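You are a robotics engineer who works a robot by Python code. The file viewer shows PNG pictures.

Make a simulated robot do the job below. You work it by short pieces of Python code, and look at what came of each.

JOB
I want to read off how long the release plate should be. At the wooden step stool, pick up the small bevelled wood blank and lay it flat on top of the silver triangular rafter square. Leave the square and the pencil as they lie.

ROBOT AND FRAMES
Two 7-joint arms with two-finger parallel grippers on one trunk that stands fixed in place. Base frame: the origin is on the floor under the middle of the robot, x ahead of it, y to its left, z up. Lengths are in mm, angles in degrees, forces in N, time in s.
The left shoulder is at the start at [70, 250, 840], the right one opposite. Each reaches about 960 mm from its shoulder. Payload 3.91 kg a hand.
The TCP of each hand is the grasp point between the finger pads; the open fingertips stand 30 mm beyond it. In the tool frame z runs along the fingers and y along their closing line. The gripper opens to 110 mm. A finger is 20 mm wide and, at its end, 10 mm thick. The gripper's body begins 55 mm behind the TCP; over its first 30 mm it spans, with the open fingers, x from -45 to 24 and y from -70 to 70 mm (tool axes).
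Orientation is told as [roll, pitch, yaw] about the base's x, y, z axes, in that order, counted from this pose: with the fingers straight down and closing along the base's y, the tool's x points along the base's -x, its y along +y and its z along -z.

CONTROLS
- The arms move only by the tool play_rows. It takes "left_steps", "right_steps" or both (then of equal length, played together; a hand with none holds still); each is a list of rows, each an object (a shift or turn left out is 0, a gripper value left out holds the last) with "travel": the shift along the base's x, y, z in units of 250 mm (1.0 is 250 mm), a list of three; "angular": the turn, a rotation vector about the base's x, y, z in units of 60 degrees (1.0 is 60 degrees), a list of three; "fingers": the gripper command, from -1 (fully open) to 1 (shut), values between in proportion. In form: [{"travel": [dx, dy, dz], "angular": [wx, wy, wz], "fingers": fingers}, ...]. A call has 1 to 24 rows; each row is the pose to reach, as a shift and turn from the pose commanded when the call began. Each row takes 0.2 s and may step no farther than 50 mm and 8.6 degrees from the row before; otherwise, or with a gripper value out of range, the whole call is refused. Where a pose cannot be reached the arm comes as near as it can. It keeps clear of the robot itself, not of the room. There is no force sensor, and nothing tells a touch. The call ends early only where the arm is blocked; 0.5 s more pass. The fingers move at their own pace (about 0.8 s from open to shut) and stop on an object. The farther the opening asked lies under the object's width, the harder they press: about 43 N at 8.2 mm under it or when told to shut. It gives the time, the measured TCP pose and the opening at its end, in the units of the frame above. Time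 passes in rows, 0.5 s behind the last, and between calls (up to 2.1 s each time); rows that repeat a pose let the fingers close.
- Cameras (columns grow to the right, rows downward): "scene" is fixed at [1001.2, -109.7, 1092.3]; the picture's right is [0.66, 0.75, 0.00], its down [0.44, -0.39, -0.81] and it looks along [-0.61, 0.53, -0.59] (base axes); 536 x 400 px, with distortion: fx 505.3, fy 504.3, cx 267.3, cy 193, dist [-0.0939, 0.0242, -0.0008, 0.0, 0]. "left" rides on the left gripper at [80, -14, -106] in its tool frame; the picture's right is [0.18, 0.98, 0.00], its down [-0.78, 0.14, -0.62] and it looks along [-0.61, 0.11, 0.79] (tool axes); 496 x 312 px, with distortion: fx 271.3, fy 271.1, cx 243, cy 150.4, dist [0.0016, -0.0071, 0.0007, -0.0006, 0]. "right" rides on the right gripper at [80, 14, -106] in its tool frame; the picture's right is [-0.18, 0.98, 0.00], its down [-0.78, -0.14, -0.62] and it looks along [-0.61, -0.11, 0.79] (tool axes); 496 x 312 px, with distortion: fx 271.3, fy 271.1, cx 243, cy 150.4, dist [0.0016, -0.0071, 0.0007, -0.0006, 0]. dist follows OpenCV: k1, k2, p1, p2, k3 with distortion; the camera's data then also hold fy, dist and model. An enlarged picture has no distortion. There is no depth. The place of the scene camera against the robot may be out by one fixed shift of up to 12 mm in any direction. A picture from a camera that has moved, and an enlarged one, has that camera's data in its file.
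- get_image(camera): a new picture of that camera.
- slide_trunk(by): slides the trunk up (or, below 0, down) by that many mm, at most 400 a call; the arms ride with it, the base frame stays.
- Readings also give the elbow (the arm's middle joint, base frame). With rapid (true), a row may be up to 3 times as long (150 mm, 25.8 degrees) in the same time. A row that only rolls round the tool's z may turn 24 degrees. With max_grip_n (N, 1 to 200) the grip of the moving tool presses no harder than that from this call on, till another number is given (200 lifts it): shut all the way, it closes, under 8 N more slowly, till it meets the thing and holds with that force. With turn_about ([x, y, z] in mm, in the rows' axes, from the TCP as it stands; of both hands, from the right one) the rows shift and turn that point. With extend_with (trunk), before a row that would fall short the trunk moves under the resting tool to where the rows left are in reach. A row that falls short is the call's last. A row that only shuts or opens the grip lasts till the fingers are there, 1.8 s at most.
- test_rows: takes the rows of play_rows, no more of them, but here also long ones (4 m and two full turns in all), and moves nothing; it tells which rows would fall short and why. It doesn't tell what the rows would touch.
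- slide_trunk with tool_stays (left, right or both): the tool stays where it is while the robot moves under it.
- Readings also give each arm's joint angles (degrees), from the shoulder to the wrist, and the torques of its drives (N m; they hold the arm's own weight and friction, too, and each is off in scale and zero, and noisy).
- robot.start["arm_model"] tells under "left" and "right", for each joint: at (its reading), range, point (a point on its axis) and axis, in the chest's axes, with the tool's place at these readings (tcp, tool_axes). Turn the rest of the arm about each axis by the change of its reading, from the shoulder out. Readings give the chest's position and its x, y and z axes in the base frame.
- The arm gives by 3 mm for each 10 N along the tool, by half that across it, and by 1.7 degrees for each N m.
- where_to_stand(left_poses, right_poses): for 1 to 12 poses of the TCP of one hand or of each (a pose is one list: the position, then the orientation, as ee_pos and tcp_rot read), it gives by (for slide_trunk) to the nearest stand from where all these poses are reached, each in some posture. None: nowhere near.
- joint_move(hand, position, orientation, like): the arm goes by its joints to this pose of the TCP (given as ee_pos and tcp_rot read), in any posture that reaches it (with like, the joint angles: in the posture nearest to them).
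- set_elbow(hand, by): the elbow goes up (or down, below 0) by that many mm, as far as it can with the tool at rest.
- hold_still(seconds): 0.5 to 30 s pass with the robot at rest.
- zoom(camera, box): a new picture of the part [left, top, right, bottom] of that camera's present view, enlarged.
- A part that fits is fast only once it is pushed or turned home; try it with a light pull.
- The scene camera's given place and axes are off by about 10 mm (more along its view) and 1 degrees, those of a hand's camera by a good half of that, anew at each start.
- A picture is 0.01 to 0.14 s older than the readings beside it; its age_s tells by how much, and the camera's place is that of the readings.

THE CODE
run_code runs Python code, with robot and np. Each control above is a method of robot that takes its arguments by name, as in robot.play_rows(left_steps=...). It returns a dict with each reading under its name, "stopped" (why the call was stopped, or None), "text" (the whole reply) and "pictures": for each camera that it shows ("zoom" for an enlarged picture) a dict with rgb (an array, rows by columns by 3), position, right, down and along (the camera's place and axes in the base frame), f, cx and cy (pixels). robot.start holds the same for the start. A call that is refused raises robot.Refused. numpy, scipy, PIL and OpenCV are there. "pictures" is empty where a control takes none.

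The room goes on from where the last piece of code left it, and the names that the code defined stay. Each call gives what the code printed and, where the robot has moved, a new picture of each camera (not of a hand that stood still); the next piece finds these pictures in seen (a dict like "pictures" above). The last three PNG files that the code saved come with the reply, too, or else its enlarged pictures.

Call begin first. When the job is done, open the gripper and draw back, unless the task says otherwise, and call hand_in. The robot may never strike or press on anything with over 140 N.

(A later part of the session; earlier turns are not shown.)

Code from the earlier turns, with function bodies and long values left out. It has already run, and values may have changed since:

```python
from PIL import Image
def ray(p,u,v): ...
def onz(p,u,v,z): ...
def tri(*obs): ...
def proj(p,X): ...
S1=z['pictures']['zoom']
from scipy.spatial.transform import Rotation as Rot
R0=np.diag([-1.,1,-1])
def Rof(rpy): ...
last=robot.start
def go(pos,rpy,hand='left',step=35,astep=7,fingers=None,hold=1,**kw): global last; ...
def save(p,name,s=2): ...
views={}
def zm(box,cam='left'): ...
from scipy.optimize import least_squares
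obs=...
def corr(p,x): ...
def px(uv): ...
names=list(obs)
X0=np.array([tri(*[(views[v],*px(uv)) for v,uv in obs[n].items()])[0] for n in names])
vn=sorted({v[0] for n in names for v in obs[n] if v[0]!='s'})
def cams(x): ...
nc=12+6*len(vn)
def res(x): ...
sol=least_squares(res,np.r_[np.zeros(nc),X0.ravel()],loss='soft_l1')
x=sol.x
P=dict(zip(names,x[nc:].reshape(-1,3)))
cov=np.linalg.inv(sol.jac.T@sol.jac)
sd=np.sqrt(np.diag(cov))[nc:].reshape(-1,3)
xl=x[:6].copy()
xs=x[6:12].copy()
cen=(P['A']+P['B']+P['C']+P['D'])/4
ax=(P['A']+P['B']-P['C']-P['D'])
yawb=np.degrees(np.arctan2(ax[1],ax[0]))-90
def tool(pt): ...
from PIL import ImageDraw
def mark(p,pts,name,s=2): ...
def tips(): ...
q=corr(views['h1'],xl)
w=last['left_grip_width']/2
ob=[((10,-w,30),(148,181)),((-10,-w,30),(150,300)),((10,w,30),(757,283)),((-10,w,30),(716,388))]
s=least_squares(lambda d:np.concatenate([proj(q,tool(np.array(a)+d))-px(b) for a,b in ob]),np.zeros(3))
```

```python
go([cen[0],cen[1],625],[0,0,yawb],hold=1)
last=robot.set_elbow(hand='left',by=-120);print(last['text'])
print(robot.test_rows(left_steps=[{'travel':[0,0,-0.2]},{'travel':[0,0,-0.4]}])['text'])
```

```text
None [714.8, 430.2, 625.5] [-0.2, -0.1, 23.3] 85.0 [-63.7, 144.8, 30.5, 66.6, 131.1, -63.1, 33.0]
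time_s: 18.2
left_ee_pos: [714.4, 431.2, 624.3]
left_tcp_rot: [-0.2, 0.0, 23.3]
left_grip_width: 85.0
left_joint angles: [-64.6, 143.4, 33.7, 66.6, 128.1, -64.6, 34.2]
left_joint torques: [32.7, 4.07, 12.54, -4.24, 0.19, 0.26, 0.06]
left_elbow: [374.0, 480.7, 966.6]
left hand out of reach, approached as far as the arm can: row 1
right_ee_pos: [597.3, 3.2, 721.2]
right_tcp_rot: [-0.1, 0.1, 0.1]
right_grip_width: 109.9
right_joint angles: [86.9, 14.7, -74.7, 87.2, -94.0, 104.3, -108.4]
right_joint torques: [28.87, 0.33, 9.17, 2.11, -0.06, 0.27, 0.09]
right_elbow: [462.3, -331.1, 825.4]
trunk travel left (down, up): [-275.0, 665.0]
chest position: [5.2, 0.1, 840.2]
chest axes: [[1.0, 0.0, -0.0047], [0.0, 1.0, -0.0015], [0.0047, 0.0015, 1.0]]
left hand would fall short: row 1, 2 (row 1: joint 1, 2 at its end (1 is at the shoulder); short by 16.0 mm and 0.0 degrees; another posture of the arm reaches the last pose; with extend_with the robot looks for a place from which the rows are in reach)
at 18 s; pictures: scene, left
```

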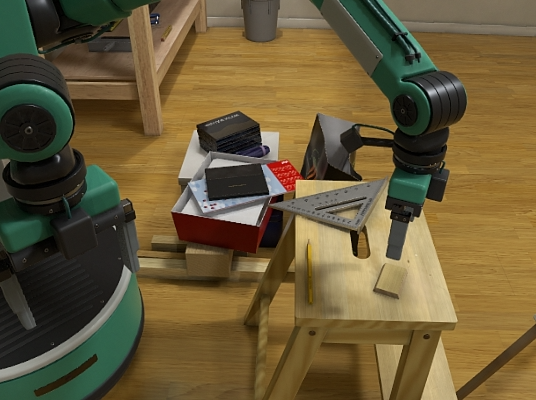

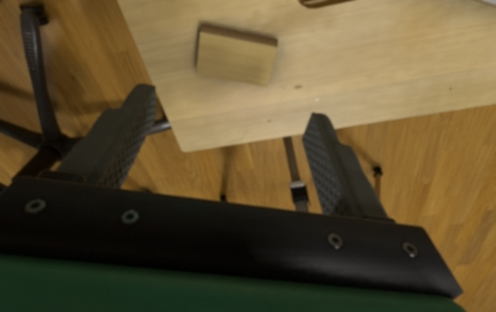

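```python
last=robot.slide_trunk(by=-140,tool_stays='both');print(last['text'])
print(robot.test_rows(left_steps=[{'travel':[0,0,-0.2]},{'travel':[0,0,-0.41]},{'travel':[0,0,-0.1]},{'travel':[-.74,.36,-0.1],'angular':[0,0,-92/60]},{'travel':[-.74,.36,-0.36],'angular':[0,0,-92/60]}])['text'])
```

```text
time_s: 21.0
left_ee_pos: [717.1, 430.8, 626.8]
left_tcp_rot: [-0.2, -0.1, 23.3]
left_grip_width: 85.0
left_joint angles: [-54.3, 144.2, 35.6, 63.4, 130.1, -77.9, 32.7]
left_joint torques: [30.76, 5.45, 11.99, -5.22, 0.1, 0.43, 0.01]
left_elbow: [349.1, 473.7, 883.9]
right_ee_pos: [597.1, 3.5, 721.7]
right_tcp_rot: [-0.1, 0.1, 0.1]
right_grip_width: 109.9
right_joint angles: [98.0, 11.3, -68.9, 79.5, -86.2, 113.6, -109.6]
right_joint torques: [27.74, 1.62, 7.93, 1.8, -0.2, 0.1, 0.12]
right_elbow: [460.9, -311.2, 766.8]
trunk travel left (down, up): [-135.0, 805.0]
chest position: [2.4, 1.8, 702.1]
chest axes: [[1.0, 0.0, -0.0046], [0.0, 1.0, -0.0013], [0.0046, 0.0013, 1.0]]
every row is in reach
at 21 s; pictures: scene
```

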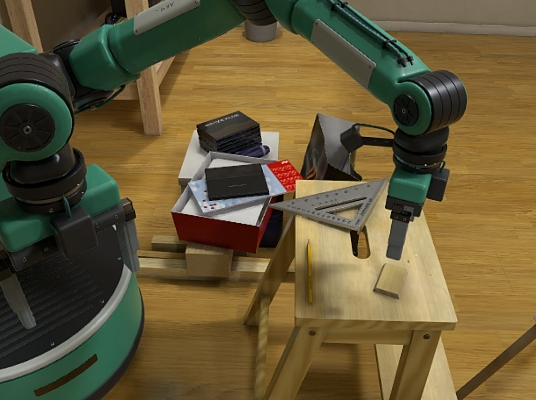

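```python
go([cen[0],cen[1],580],[0,0,yawb],step=25,hold=1)
go([cen[0],cen[1],545],[0,0,yawb],step=12,hold=3)
def tips(zz=25):
    w=last['left_grip_width']/2
    return [tool([a,b,zz]) for a in(-10,10) for b in (-w-10,-w,w,w+10)]
views['s6']=zm([355,240,430,310],'scene');mark(views['s6'],tips()+[P[k] for k in 'ABCD'],'s6.png')
views['h2']=zm([120,40,370,200]);mark(views['h2'],tips()+[P[k] for k in 'ABCD'],'h2.png')
print(last['left_joint torques'])
```

```text
None [714.6, 430.3, 579.1] [-0.2, 0.0, 22.8] 85.0 [-57.4, 143.2, 35.1, 65.9, 128.8, -73.3, 33.3]
None [715.0, 430.8, 544.2] [0.2, 0.1, 23.1] 85.0 [-60.2, 143.3, 34.9, 66.2, 128.0, -70.3, 34.0]
[31.96, 4.3, 12.31, -4.61, 0.22, 0.37, -0.04]
at 23 s; pictures: scene, left, s6.png, h2.png
```

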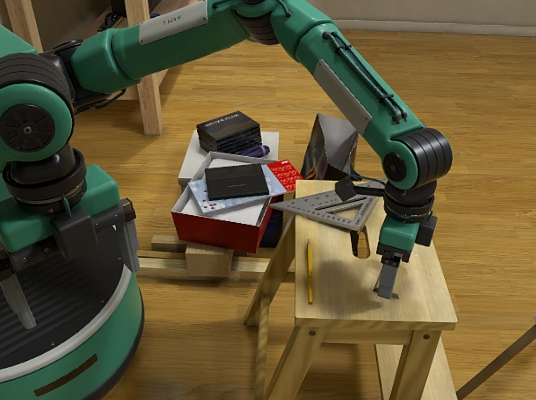

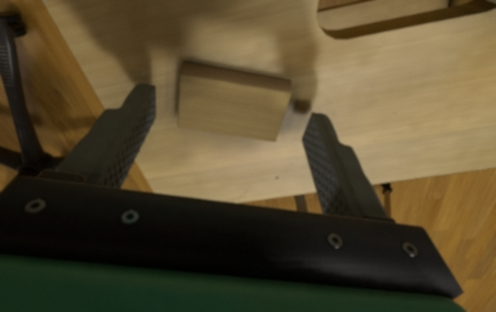

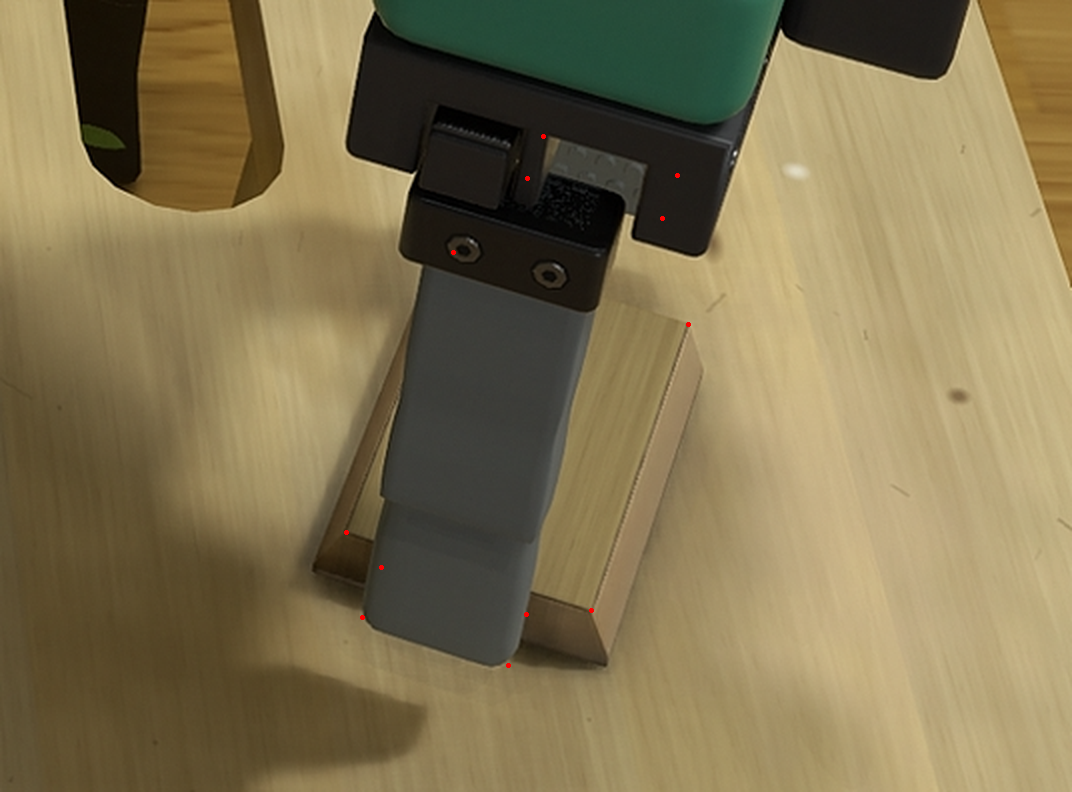

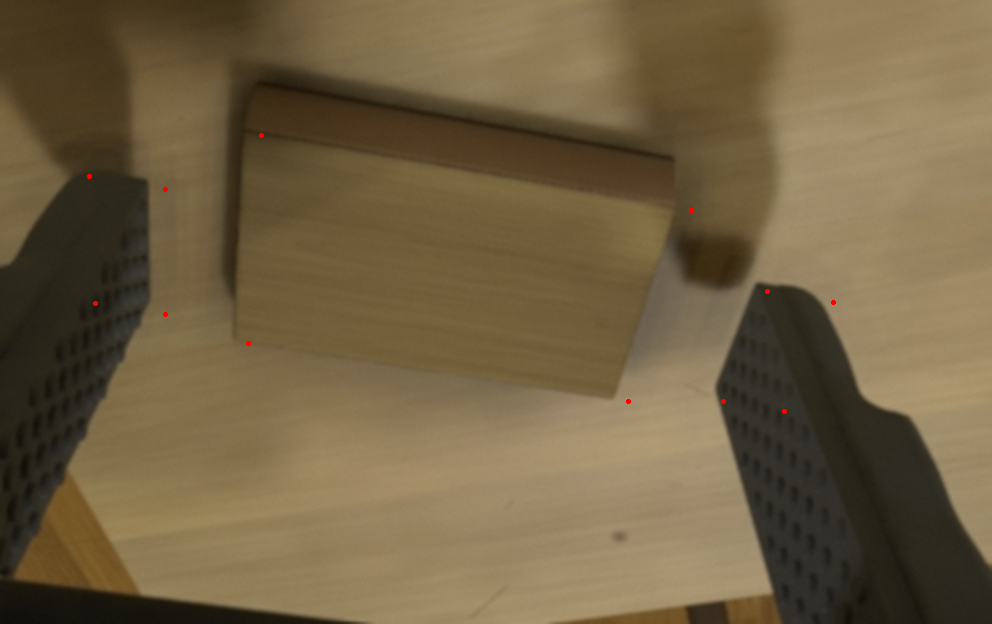

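```python
q=corr(views['h2'],xl);w=last['left_grip_width']/2
print(views['h2']['position'],tool([80,-14,-106]),views['h2']['age_s'])
ob=[((9,-w,30),(148,181)),((-9,-w,30),(150,300)),((9,w,30),(757,283)),((-9,w,30),(716,388))]
s=least_squares(lambda d:np.concatenate([proj(q,tool(np.array(a))+d)-px(b) for a,b in ob]),np.zeros(3));print(s.x,s.fun.round(1))
tipc=tool([0,0,30])+s.x
ob2={'D':(245,130),'C':(235,338),'B':(613,398),'A':(673,206)}
s=least_squares(lambda d:np.concatenate([proj(q,P[k]+d)-px(b) for k,b in ob2.items()]),np.zeros(3));print(s.x,s.fun.round(1))
print('blank top centre - tip centre',cen+s.x-tipc)
r=robot.hold_still(seconds=0.5);print(r['left_ee_pos'],r['left_tcp_rot']);last=r
```

```text
[647.4 383.8 650.7] [647.22233865 386.26786404 650.28994999] 0.052
[-1.02795191 -2.77712986  5.70582818] [ 0.1  0.6 -0.3 -1.3 -0.1  1.2  0.4 -0.6]
[ 1.22947965 -2.13397261 -1.13868581] [-0.1  0.6 -0.3  0.1  0.  -0.8  0.4 -0.1]
blank top centre - tip centre [ 2.76011954  0.27519128 -9.02621704]
[715.0, 430.8, 544.3] [0.2, 0.1, 23.1]
at 24 s; pictures: scene
```

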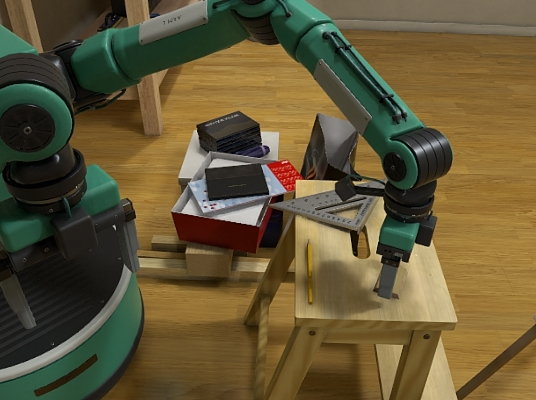

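```python
go([717,431,528.6],[0,0,yawb],step=5,hold=3)
views['s7']=zm([355,250,430,320],'scene');save(views['s7'],'s7.png')
views['h3']=zm([120,40,370,200]);save(views['h3'],'h3.png')
print(last['left_joint torques'])
```

```text
None [715.7, 430.4, 530.1] [0.0, 0.0, 23.1] 84.9 [-61.6, 143.3, 34.9, 66.0, 127.8, -69.0, 34.0]
[30.4, 4.09, 12.24, -3.6, 0.48, 0.29, -0.07]
at 25 s; pictures: scene, left, s7.png, h3.png
```

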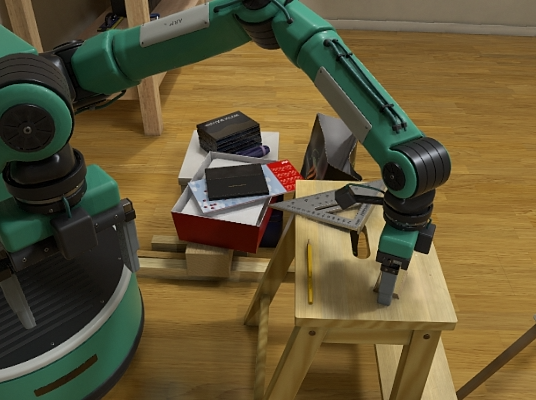

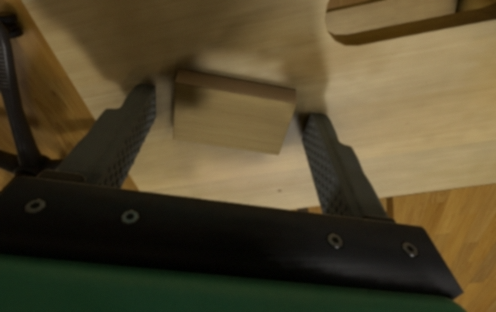

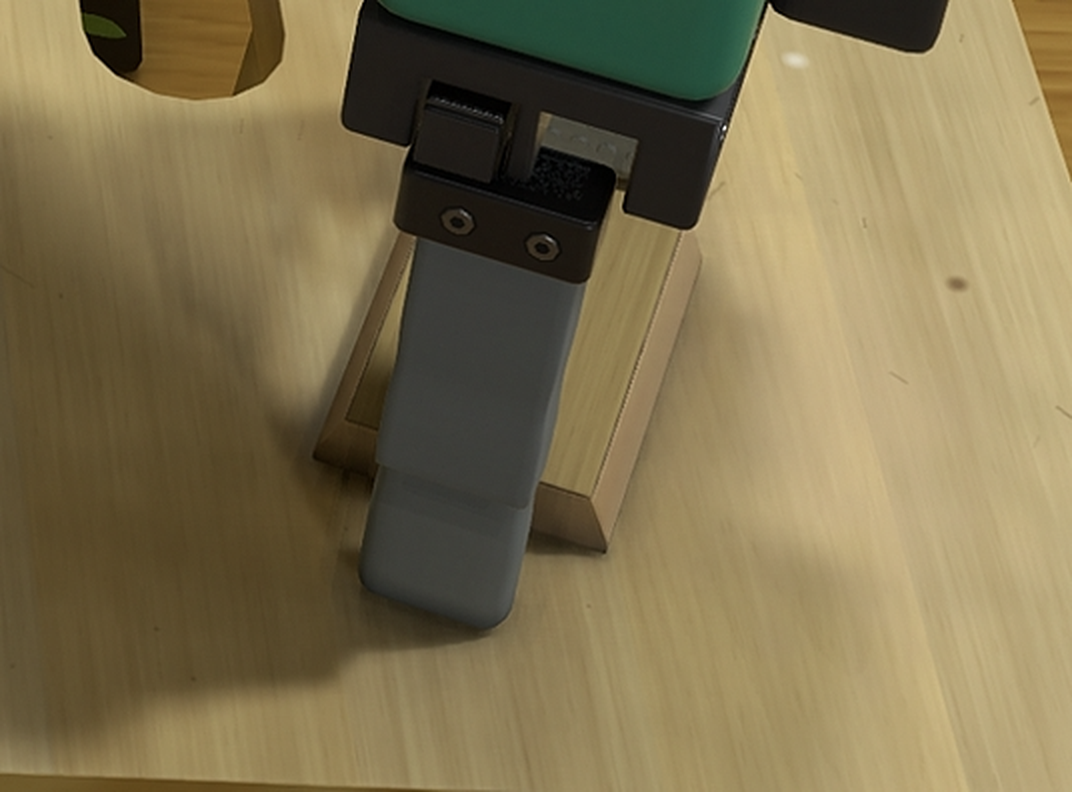

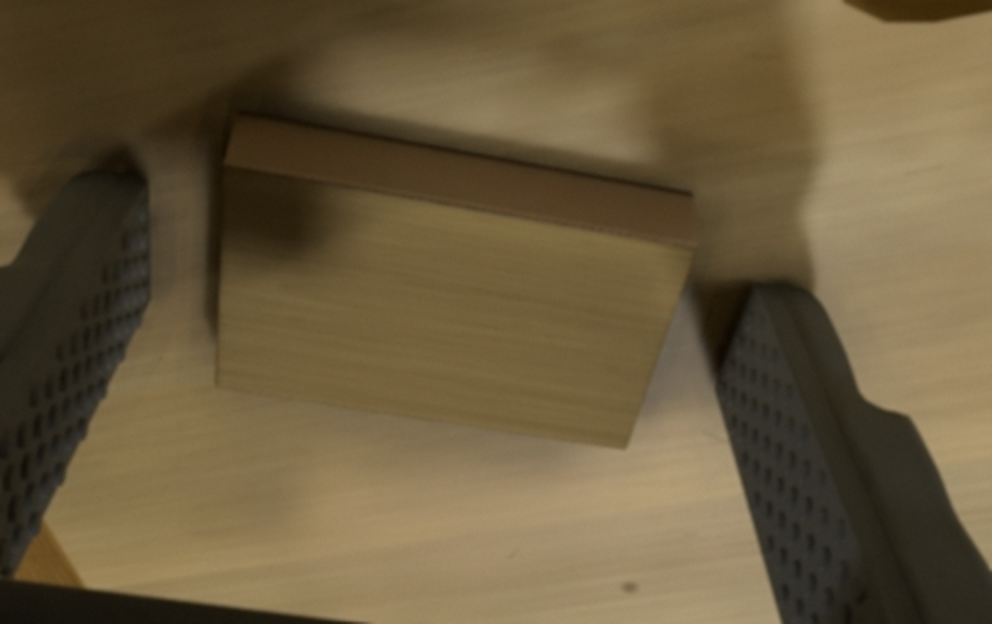

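```python
def rel(view,ob2,obt):
    q=corr(view,xl);w=last['left_grip_width']/2
    pts=[(9,-w,30),(-9,-w,30),(9,w,30),(-9,w,30)]
    s=least_squares(lambda d:np.concatenate([proj(q,tool(np.array(a))+d)-px(b) for a,b in zip(pts,obt)]),np.zeros(3))
    tipc=tool([0,0,30])+s.x
    s=least_squares(lambda d:np.concatenate([proj(q,P[k]+d)-px(b) for k,b in ob2.items()]),np.zeros(3));print(s.x,s.fun.round(1))
    print('blank top centre - tip centre',cen+s.x-tipc)
rel(views['h3'],{'D':(225,166),'C':(216,385),'B':(626,448),'A':(694,248),'A0':(693,193),'D0':(238,114)},[(148,181),(150,300),(757,283),(716,388)])
for i in range(2):
    r=robot.hold_still(seconds=0.5);print(r['left_ee_pos'],r['left_joint torques']);last=r
```

```text
[ 0.79924491 -0.58461155  0.74024083] [ 0.1  0.2  0.3  0.3 -0.1 -0.4 -0.  -0.5  0.1  0.9 -0.4 -0.6]
blank top centre - tip centre [ 1.45845696 -0.08367528  5.80035257]
[715.6, 430.4, 530.1] [29.98, 4.64, 12.12, -3.37, 0.39, 0.27, -0.1]
[715.6, 430.4, 530.1] [29.84, 5.18, 12.31, -3.4, 0.39, 0.3, -0.1]
at 26 s; pictures: scene
```

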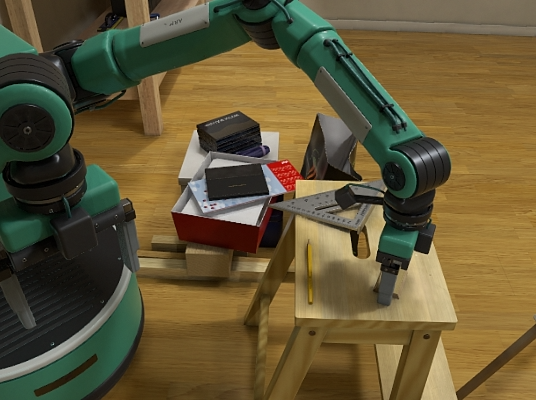

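```python
def step(d,n=1,hold=2,fingers=None,**kw):
    global last
    rows=[]
    for i in list(range(1,n+1))+[n]*hold:
        r={'travel':(np.array(d,float)*i/n/250).tolist()}
        if fingers is not None:r['fingers']=fingers
        rows.append(r)
    last=robot.play_rows(left_steps=rows,**kw)
    print(last['stopped'],last['left_ee_pos'],last['left_tcp_rot'],last['left_grip_width'],last['left_joint torques'])
step([0.5,0,2.3])
step([0,0,0],hold=6,fingers=1,max_grip_n=20)
grasp=dict(pos=np.array(last['left_ee_pos']),rot=last['left_tcp_rot'])
views['h4']=zm([120,40,370,200]);save(views['h4'],'h4.png')
views['s8']=zm([355,250,430,320],'scene');save(views['s8'],'s8.png')
```

```text
None [716.7, 430.7, 531.2] [0.1, 0.1, 23.1] 85.0 [31.17, 4.19, 12.25, -5.44, 0.16, 0.34, -0.04]
None [717.0, 430.9, 530.8] [0.0, 0.1, 23.1] 60.9 [30.61, 4.73, 11.69, -4.04, 0.32, 0.42, -0.02]
at 30 s; pictures: scene, left, h4.png, s8.png
```

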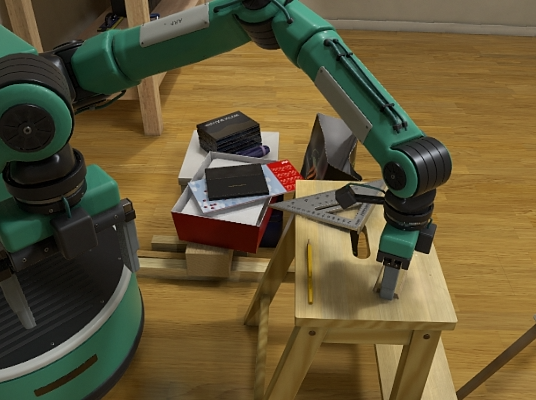

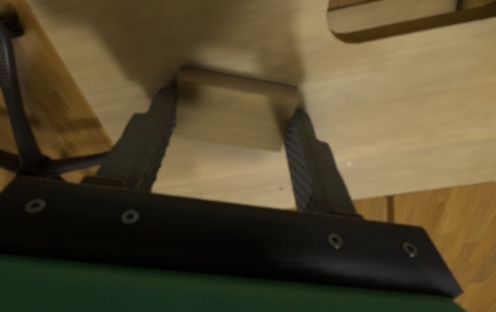

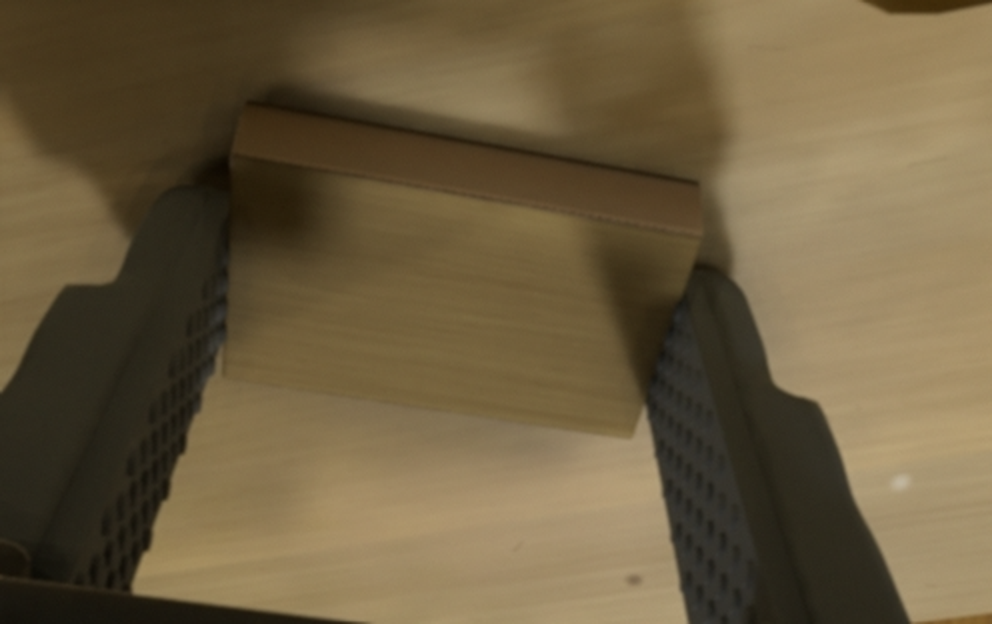

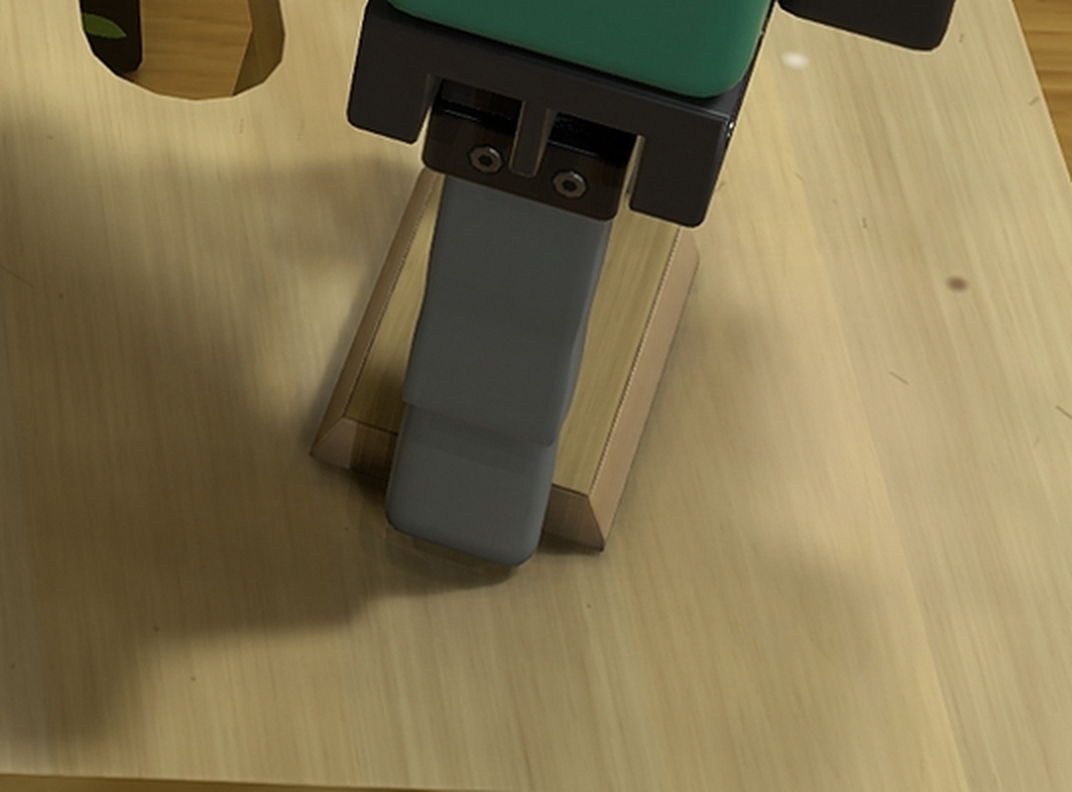

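```python
step([0,0,15],n=3,hold=0)
step([0,0,45],n=3,hold=2)
views['h5']=zm([120,40,370,200]);save(views['h5'],'h5.png')
pl=np.array([P[k] for k in ['n10','n20','n30','n40','n50','n60','n70','n80','k12','r2','r5','r7']])
c0=pl.mean(0);nrm=np.linalg.svd(pl-c0)[2][2];nrm*=np.sign(nrm[2]);print(nrm,((pl-c0)@nrm).round(2))
def onplane(p,uv,xx):
    o,d=ray(corr(p,xx),*px(uv));return o+d*((c0-o)@nrm)/(d@nrm)
ev=P['f_far']-P['f_piv'];ev-=nrm*(ev@nrm);ev/=np.linalg.norm(ev);eu=np.cross(nrm,ev)
O=onplane(views['s4'],(731,606),xs);print(O,eu,ev)
def uv(X):return np.array([(X-O)@eu,(X-O)@ev]).round(1)
for n,a in dict(tip=(22,413),far=(950,205),slot1=(392,440),slot1u=(410,431),slot2u=(785,345),slot2=(806,357),tri1=(461,470),tri2=(700,530),tri3=(778,394),edge1=(240,361),edge2=(240,476)).items():print(n,uv(onplane(views['s4'],a,xs)))
for n in ['r2','r5','r7','k12','n50']:print(n,uv(P[n]))
```

```text
None [716.9, 431.1, 547.2] [-0.1, 0.1, 23.1] 60.9 [30.83, 4.87, 12.9, -4.58, 0.29, 0.28, -0.13]
None [718.4, 430.6, 590.9] [0.0, 0.1, 23.0] 60.9 [30.54, 4.65, 12.64, -4.73, 0.14, 0.36, -0.12]
[-0.04721922 -0.022031    0.99864157] [-0.01 -0.02 -0.04  0.1   0.08  0.1  -0.02 -0.08 -0.11  0.08 -0.1   0.02]
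[603.01376641 480.81761474 515.07868019] [-0.93368746 -0.35429855 -0.05196414] [-0.35496208  0.93487281  0.00384036]
tip [178.4   1.5]
far [  1.7 176.5]
slot1 [92.8 27.1]
slot1u [90.3 32.1]
slot2u [ 20.5 100.9]
slot2 [14.4 98.1]
tri1 [73.5 22.6]
tri2 [15.3 23.3]
tri3 [15.7 80.9]
edge1 [139.2  42.1]
edge2 [119.9  -0.3]
r2 [19.9 12.9]
r5 [49.8 12.8]
r7 [69.7 12.6]
k12 [67.  68.1]
n50 [72.  86.8]
at 32 s; pictures: scene, left, h5.png
```

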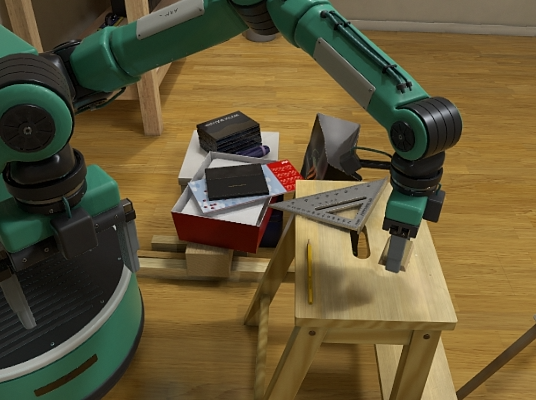

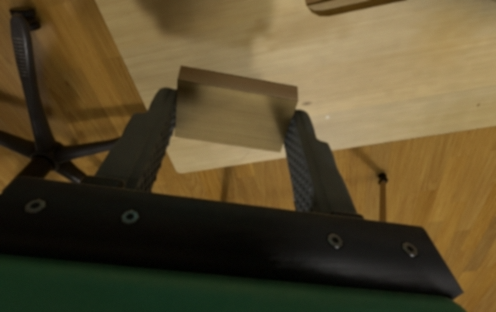

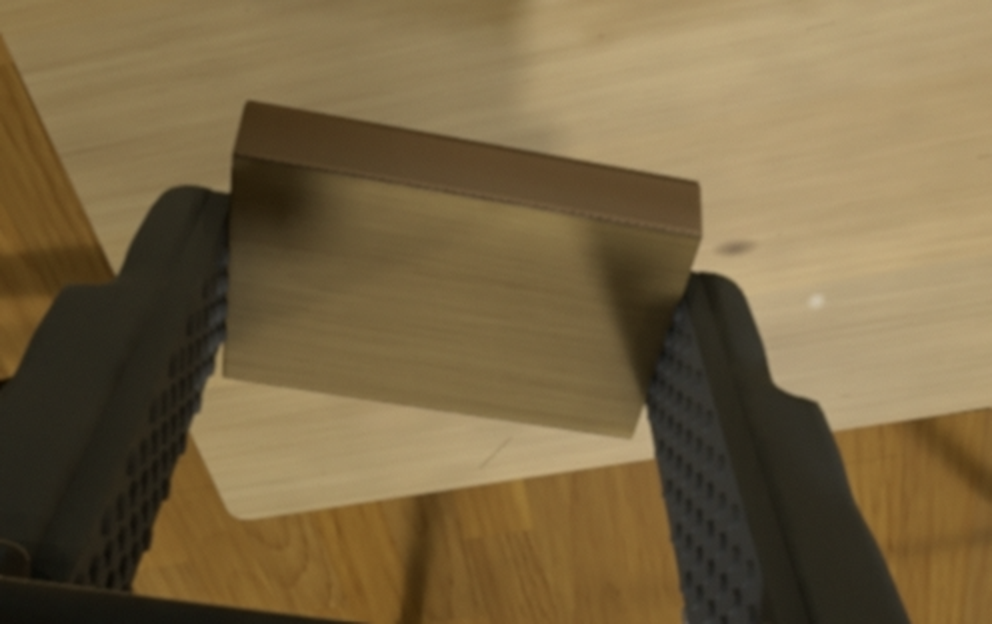

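```python
Rt=np.array([ev,-eu,-nrm]).T;print(np.linalg.det(Rt))
rpyT=Rot.from_matrix(Rt@R0.T).as_euler('xyz',degrees=True);print(rpyT)
T=O+80.5*eu+48*ev+28.1*nrm;print(T)
go(T+[0,0,52],rpyT,step=20,astep=6,hold=2)
go(T+15*nrm,rpyT,step=10,hold=3)
foot=[O+a*eu+b*ev for a in(49.7,111.3) for b in (27,69)]
views['s9']=zm([265,150,400,245],'scene');mark(views['s9'],foot+[P['r2'],P['r5'],P['n70']],'s9.png')
views['h6']=zm([80,0,400,200]);mark(views['h6'],foot+[P['r2'],P['r5'],P['r7'],P['n50'],P['n40']],'h6.png')
print(last['left_joint torques'])
```

```text
1.0000000000000002
[  2.97868919   0.22003714 -69.20871923]
[509.48688616 496.55140553 539.14173277]
None [506.9, 496.2, 592.6] [2.7, -0.1, -69.2] 60.9 [-30.7, 107.9, 31.8, 105.6, 102.7, -83.6, -44.6]
None [509.4, 496.7, 554.7] [3.1, 0.1, -69.2] 60.9 [-34.1, 107.7, 29.9, 106.5, 100.1, -78.6, -43.9]
[15.78, 13.0, 16.37, 0.15, 0.15, 0.43, -0.01]
at 37 s; pictures: scene, left, s9.png, h6.png
```

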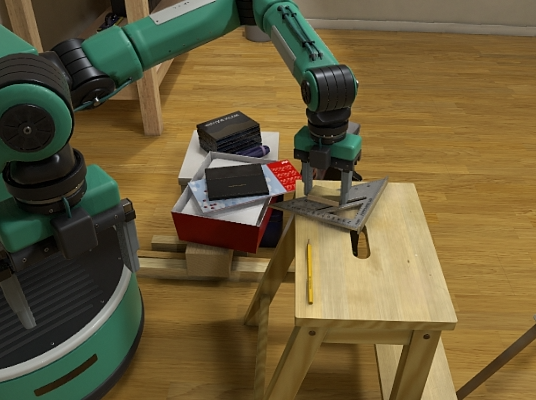

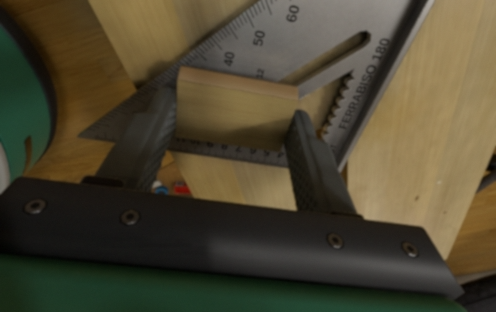

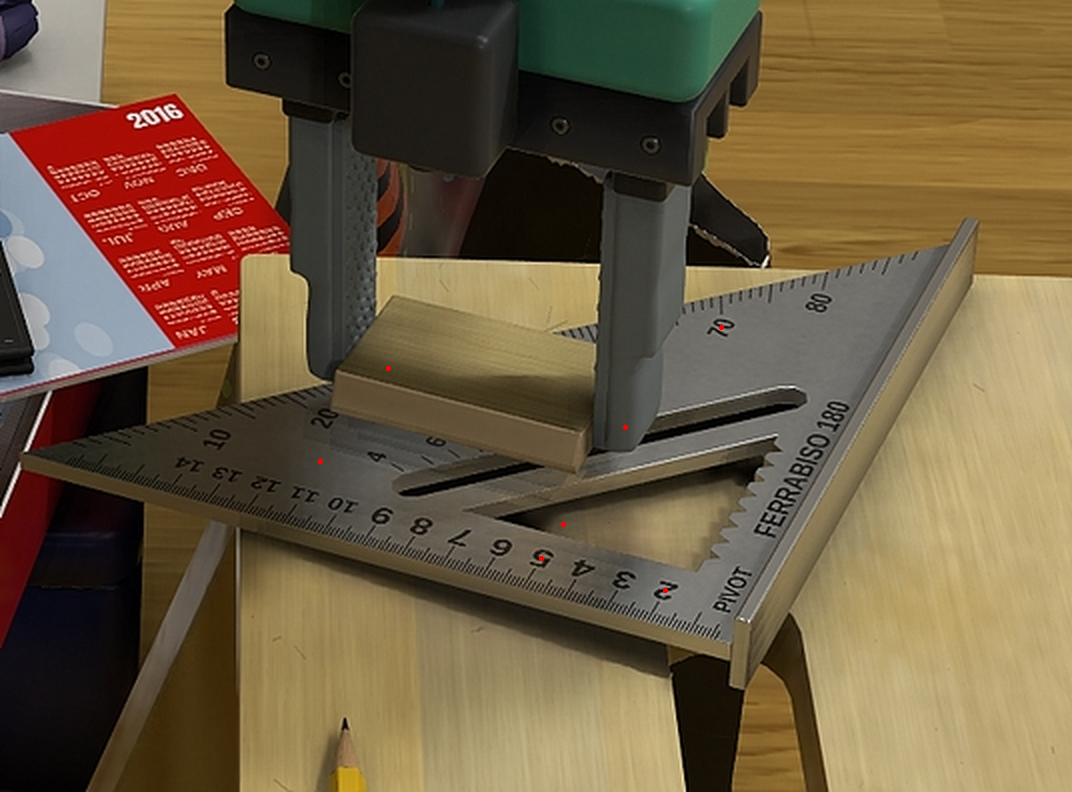

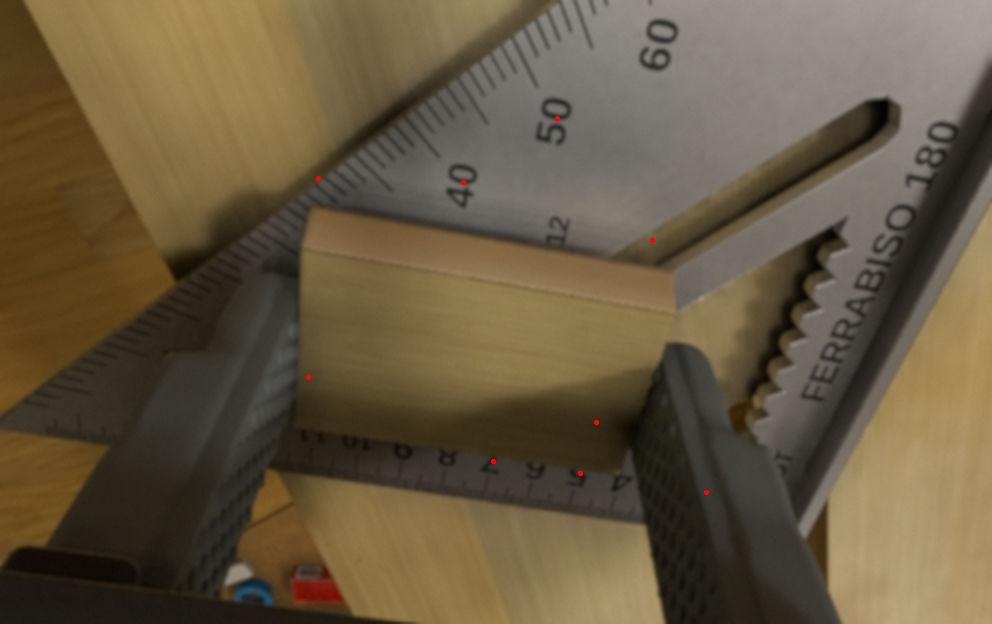

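```python
def blankpose(view,ob):
    q=corr(view,xs)
    M={'nl0':(30.8,-21,0),'nr0':(-30.8,-21,0),'nl':(30.8,-17.3,9.3),'nr':(-30.8,-17.3,9.3),'fl':(30.8,17.3,9.3)}
    s=least_squares(lambda d:np.concatenate([proj(q,O+np.array([eu,ev,nrm]).T@(np.array(M[k])+d))-px(b) for k,b in ob.items()]),np.array([80,48,10.]));print(s.x.round(1),s.fun.round(1))
blankpose(views['s9'],{'nl0':(331,413),'nr0':(578,472),'nl':(336,371),'nr':(586,430),'fl':(393,295)})
step(-11*nrm+np.array([0.3,0.3,0]),n=3,hold=3)
views['s10']=zm([285,175,365,235],'scene');mark(views['s10'],foot,'s10.png')
views['h7']=zm([80,0,400,200]);mark(views['h7'],foot+[P['r2'],P['r5'],P['r7'],P['n50'],P['n40']],'h7.png')
```

```text
[76.5 45.  17.9] [-0.3 -1.1 -0.   0.7  0.4 -0.4 -0.4  0.9  0.4 -0.2]
None [510.3, 498.5, 542.4] [3.2, 0.2, -69.3] 60.9 [15.96, 12.0, 16.62, -0.49, 0.06, 0.3, -0.1]
at 39 s; pictures: scene, left, s10.png, h7.png
```

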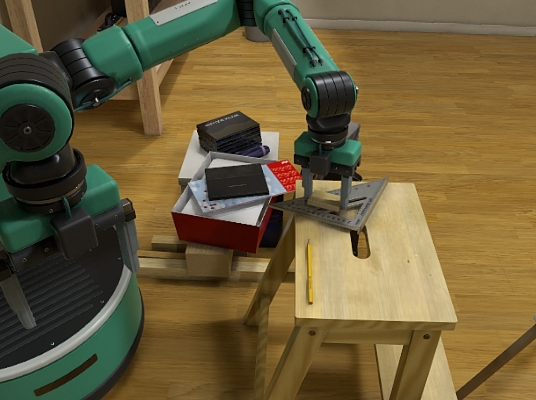

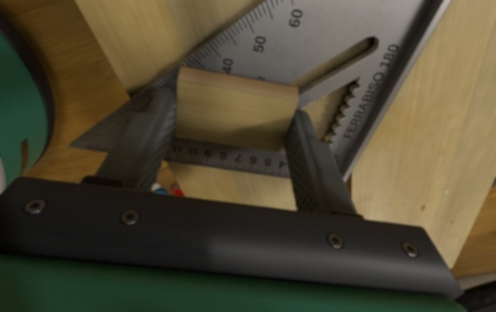

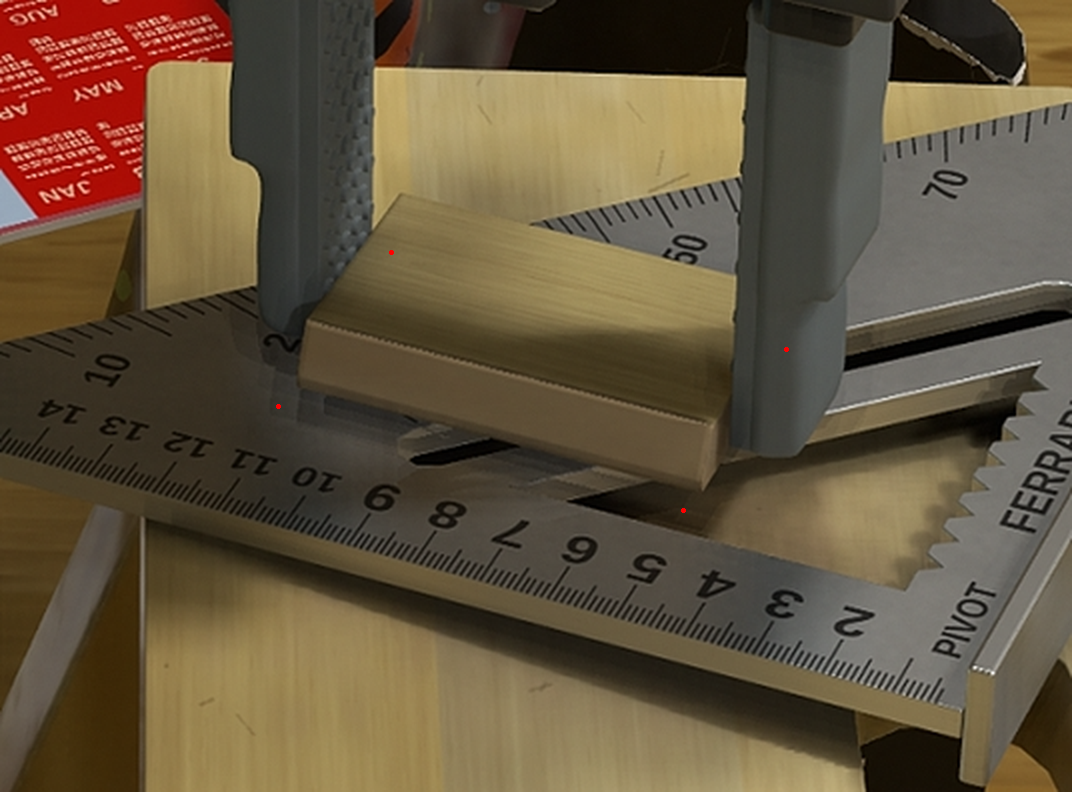

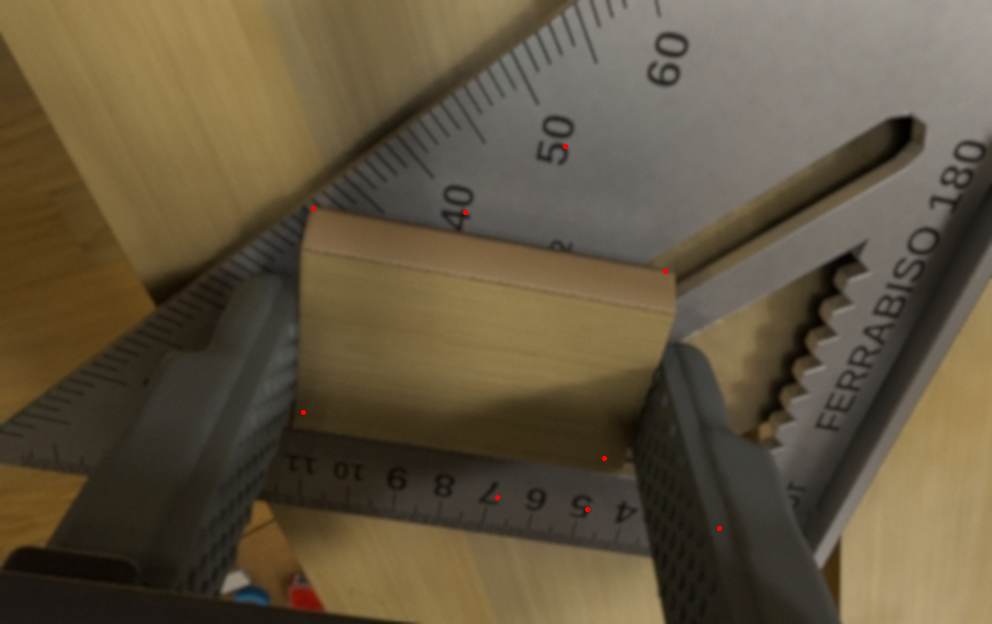

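```python
step(1.8*eu-0.8*ev-1.0*nrm,n=1,hold=2)
step(-2.8*nrm,n=2,hold=3)
views['s11']=zm([285,175,365,235],'scene');mark(views['s11'],foot,'s11.png')
views['h8']=zm([80,0,400,200]);save(views['h8'],'h8.png')
```

```text
None [508.9, 496.3, 540.3] [3.2, 0.2, -69.3] 60.9 [15.45, 12.33, 15.66, -0.48, -0.01, 0.47, -0.11]
None [509.6, 495.7, 539.9] [3.1, 0.1, -69.3] 60.9 [14.25, 11.98, 15.22, -0.24, 0.37, 0.48, -0.13]
at 40 s; pictures: scene, s11.png, h8.png
```

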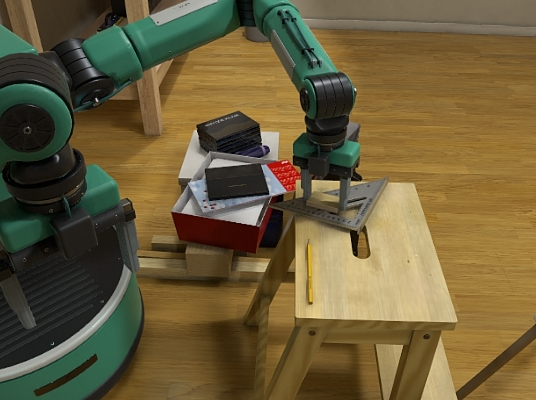

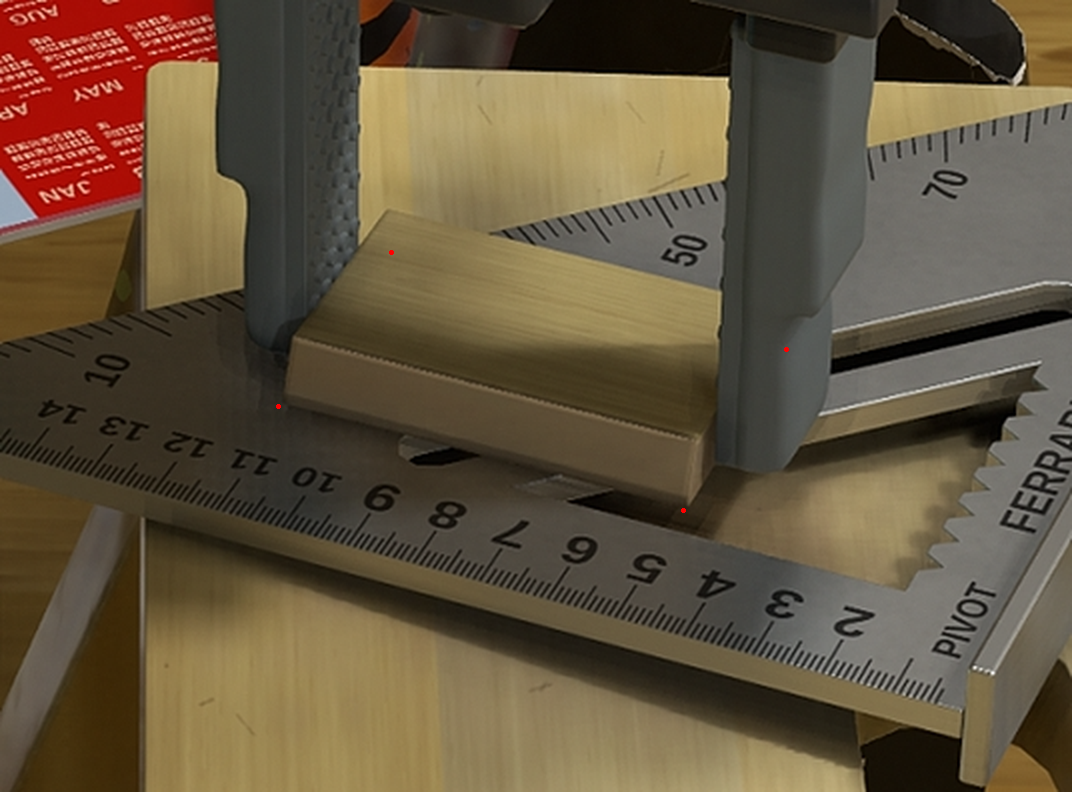

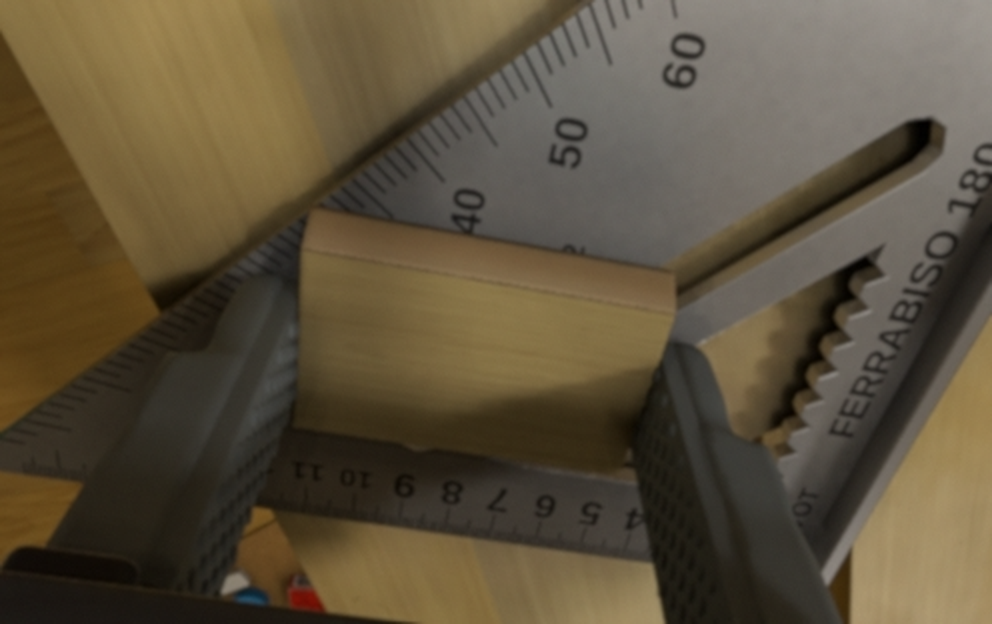

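```python
step(1.2*nrm,n=1,hold=1)
step([0,0,0],hold=4,fingers=1-2*76/110)
views['s12']=zm([285,175,365,235],'scene');save(views['s12'],'s12.png')
print(last['left_grip_width'])
```

```text
None [509.8, 495.5, 539.9] [3.2, 0.0, -69.2] 60.9 [14.66, 12.69, 15.81, -0.02, 0.12, 0.44, -0.11]
None [509.8, 495.3, 539.6] [3.0, 0.1, -69.2] 76.3 [16.34, 12.16, 16.47, -0.79, 0.05, 0.44, -0.03]
76.3
at 42 s; pictures: scene, left, s12.png
```

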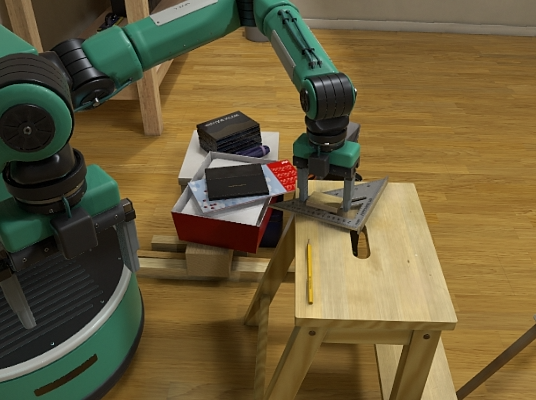

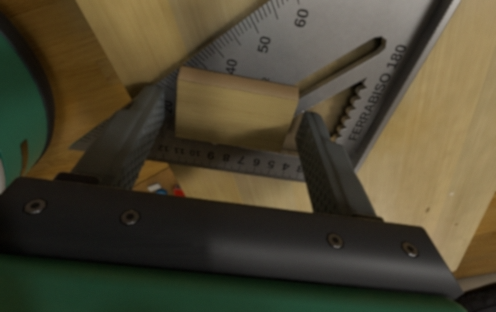

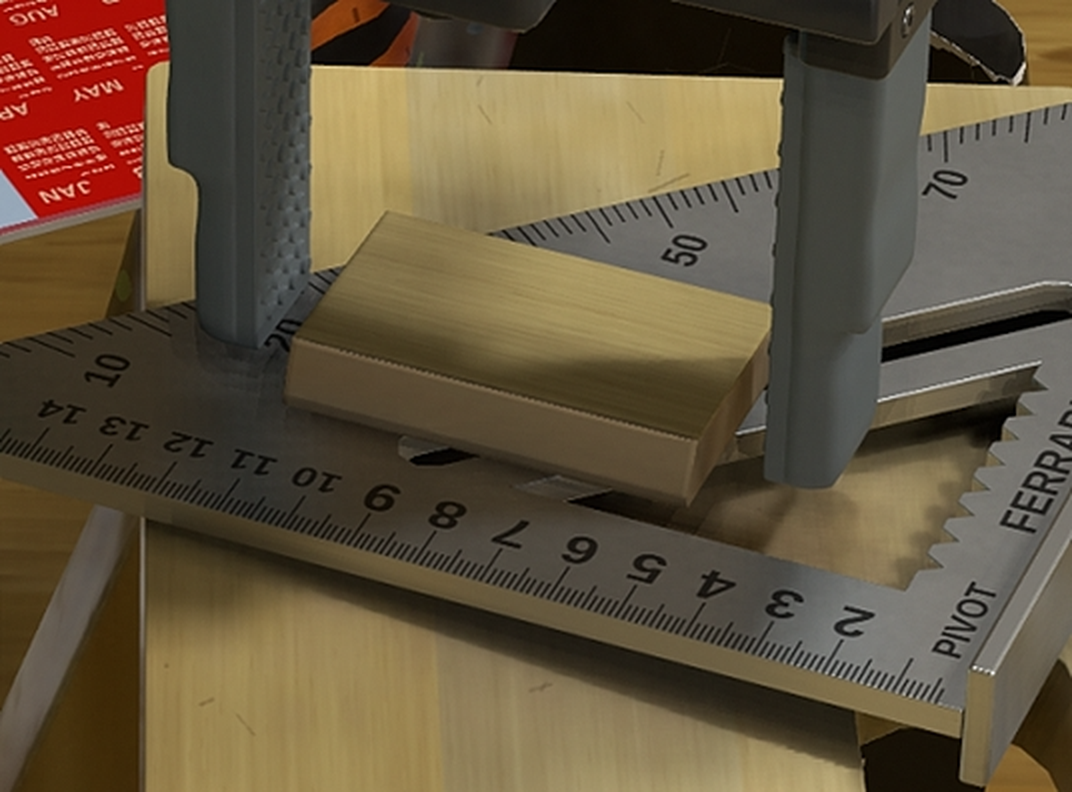

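```python
step(30*nrm,n=3,hold=0)
go([500,545,690],[0,0,-69],step=30,hold=2,fingers=-1)
last=robot.hold_still(seconds=3)
views['z1']=zm([260,160,470,340],'scene')
a=np.hstack([S1['rgb'],views['z1']['rgb']]);Image.fromarray(a).save('cmp.png')
views['z2']=zm([265,160,400,245],'scene');mark(views['z2'],[P[k] for k in ['r2','r5','n10','n70','n80','f_piv','f_far']],'z2.png')
views['z3']=zm([100,20,380,200]);save(views['z3'],'z3.png')
```

```text
None [509.2, 494.7, 569.4] [3.1, 0.1, -69.2] 76.3 [14.47, 12.99, 16.68, -1.16, 0.25, 0.38, -0.09]
None [499.1, 544.9, 690.8] [0.1, 0.1, -69.1] 109.8 [-21.9, 109.2, 33.2, 95.4, 108.6, -97.7, -53.5]
at 48 s; pictures: scene, left, cmp.png, z2.png, z3.png
```

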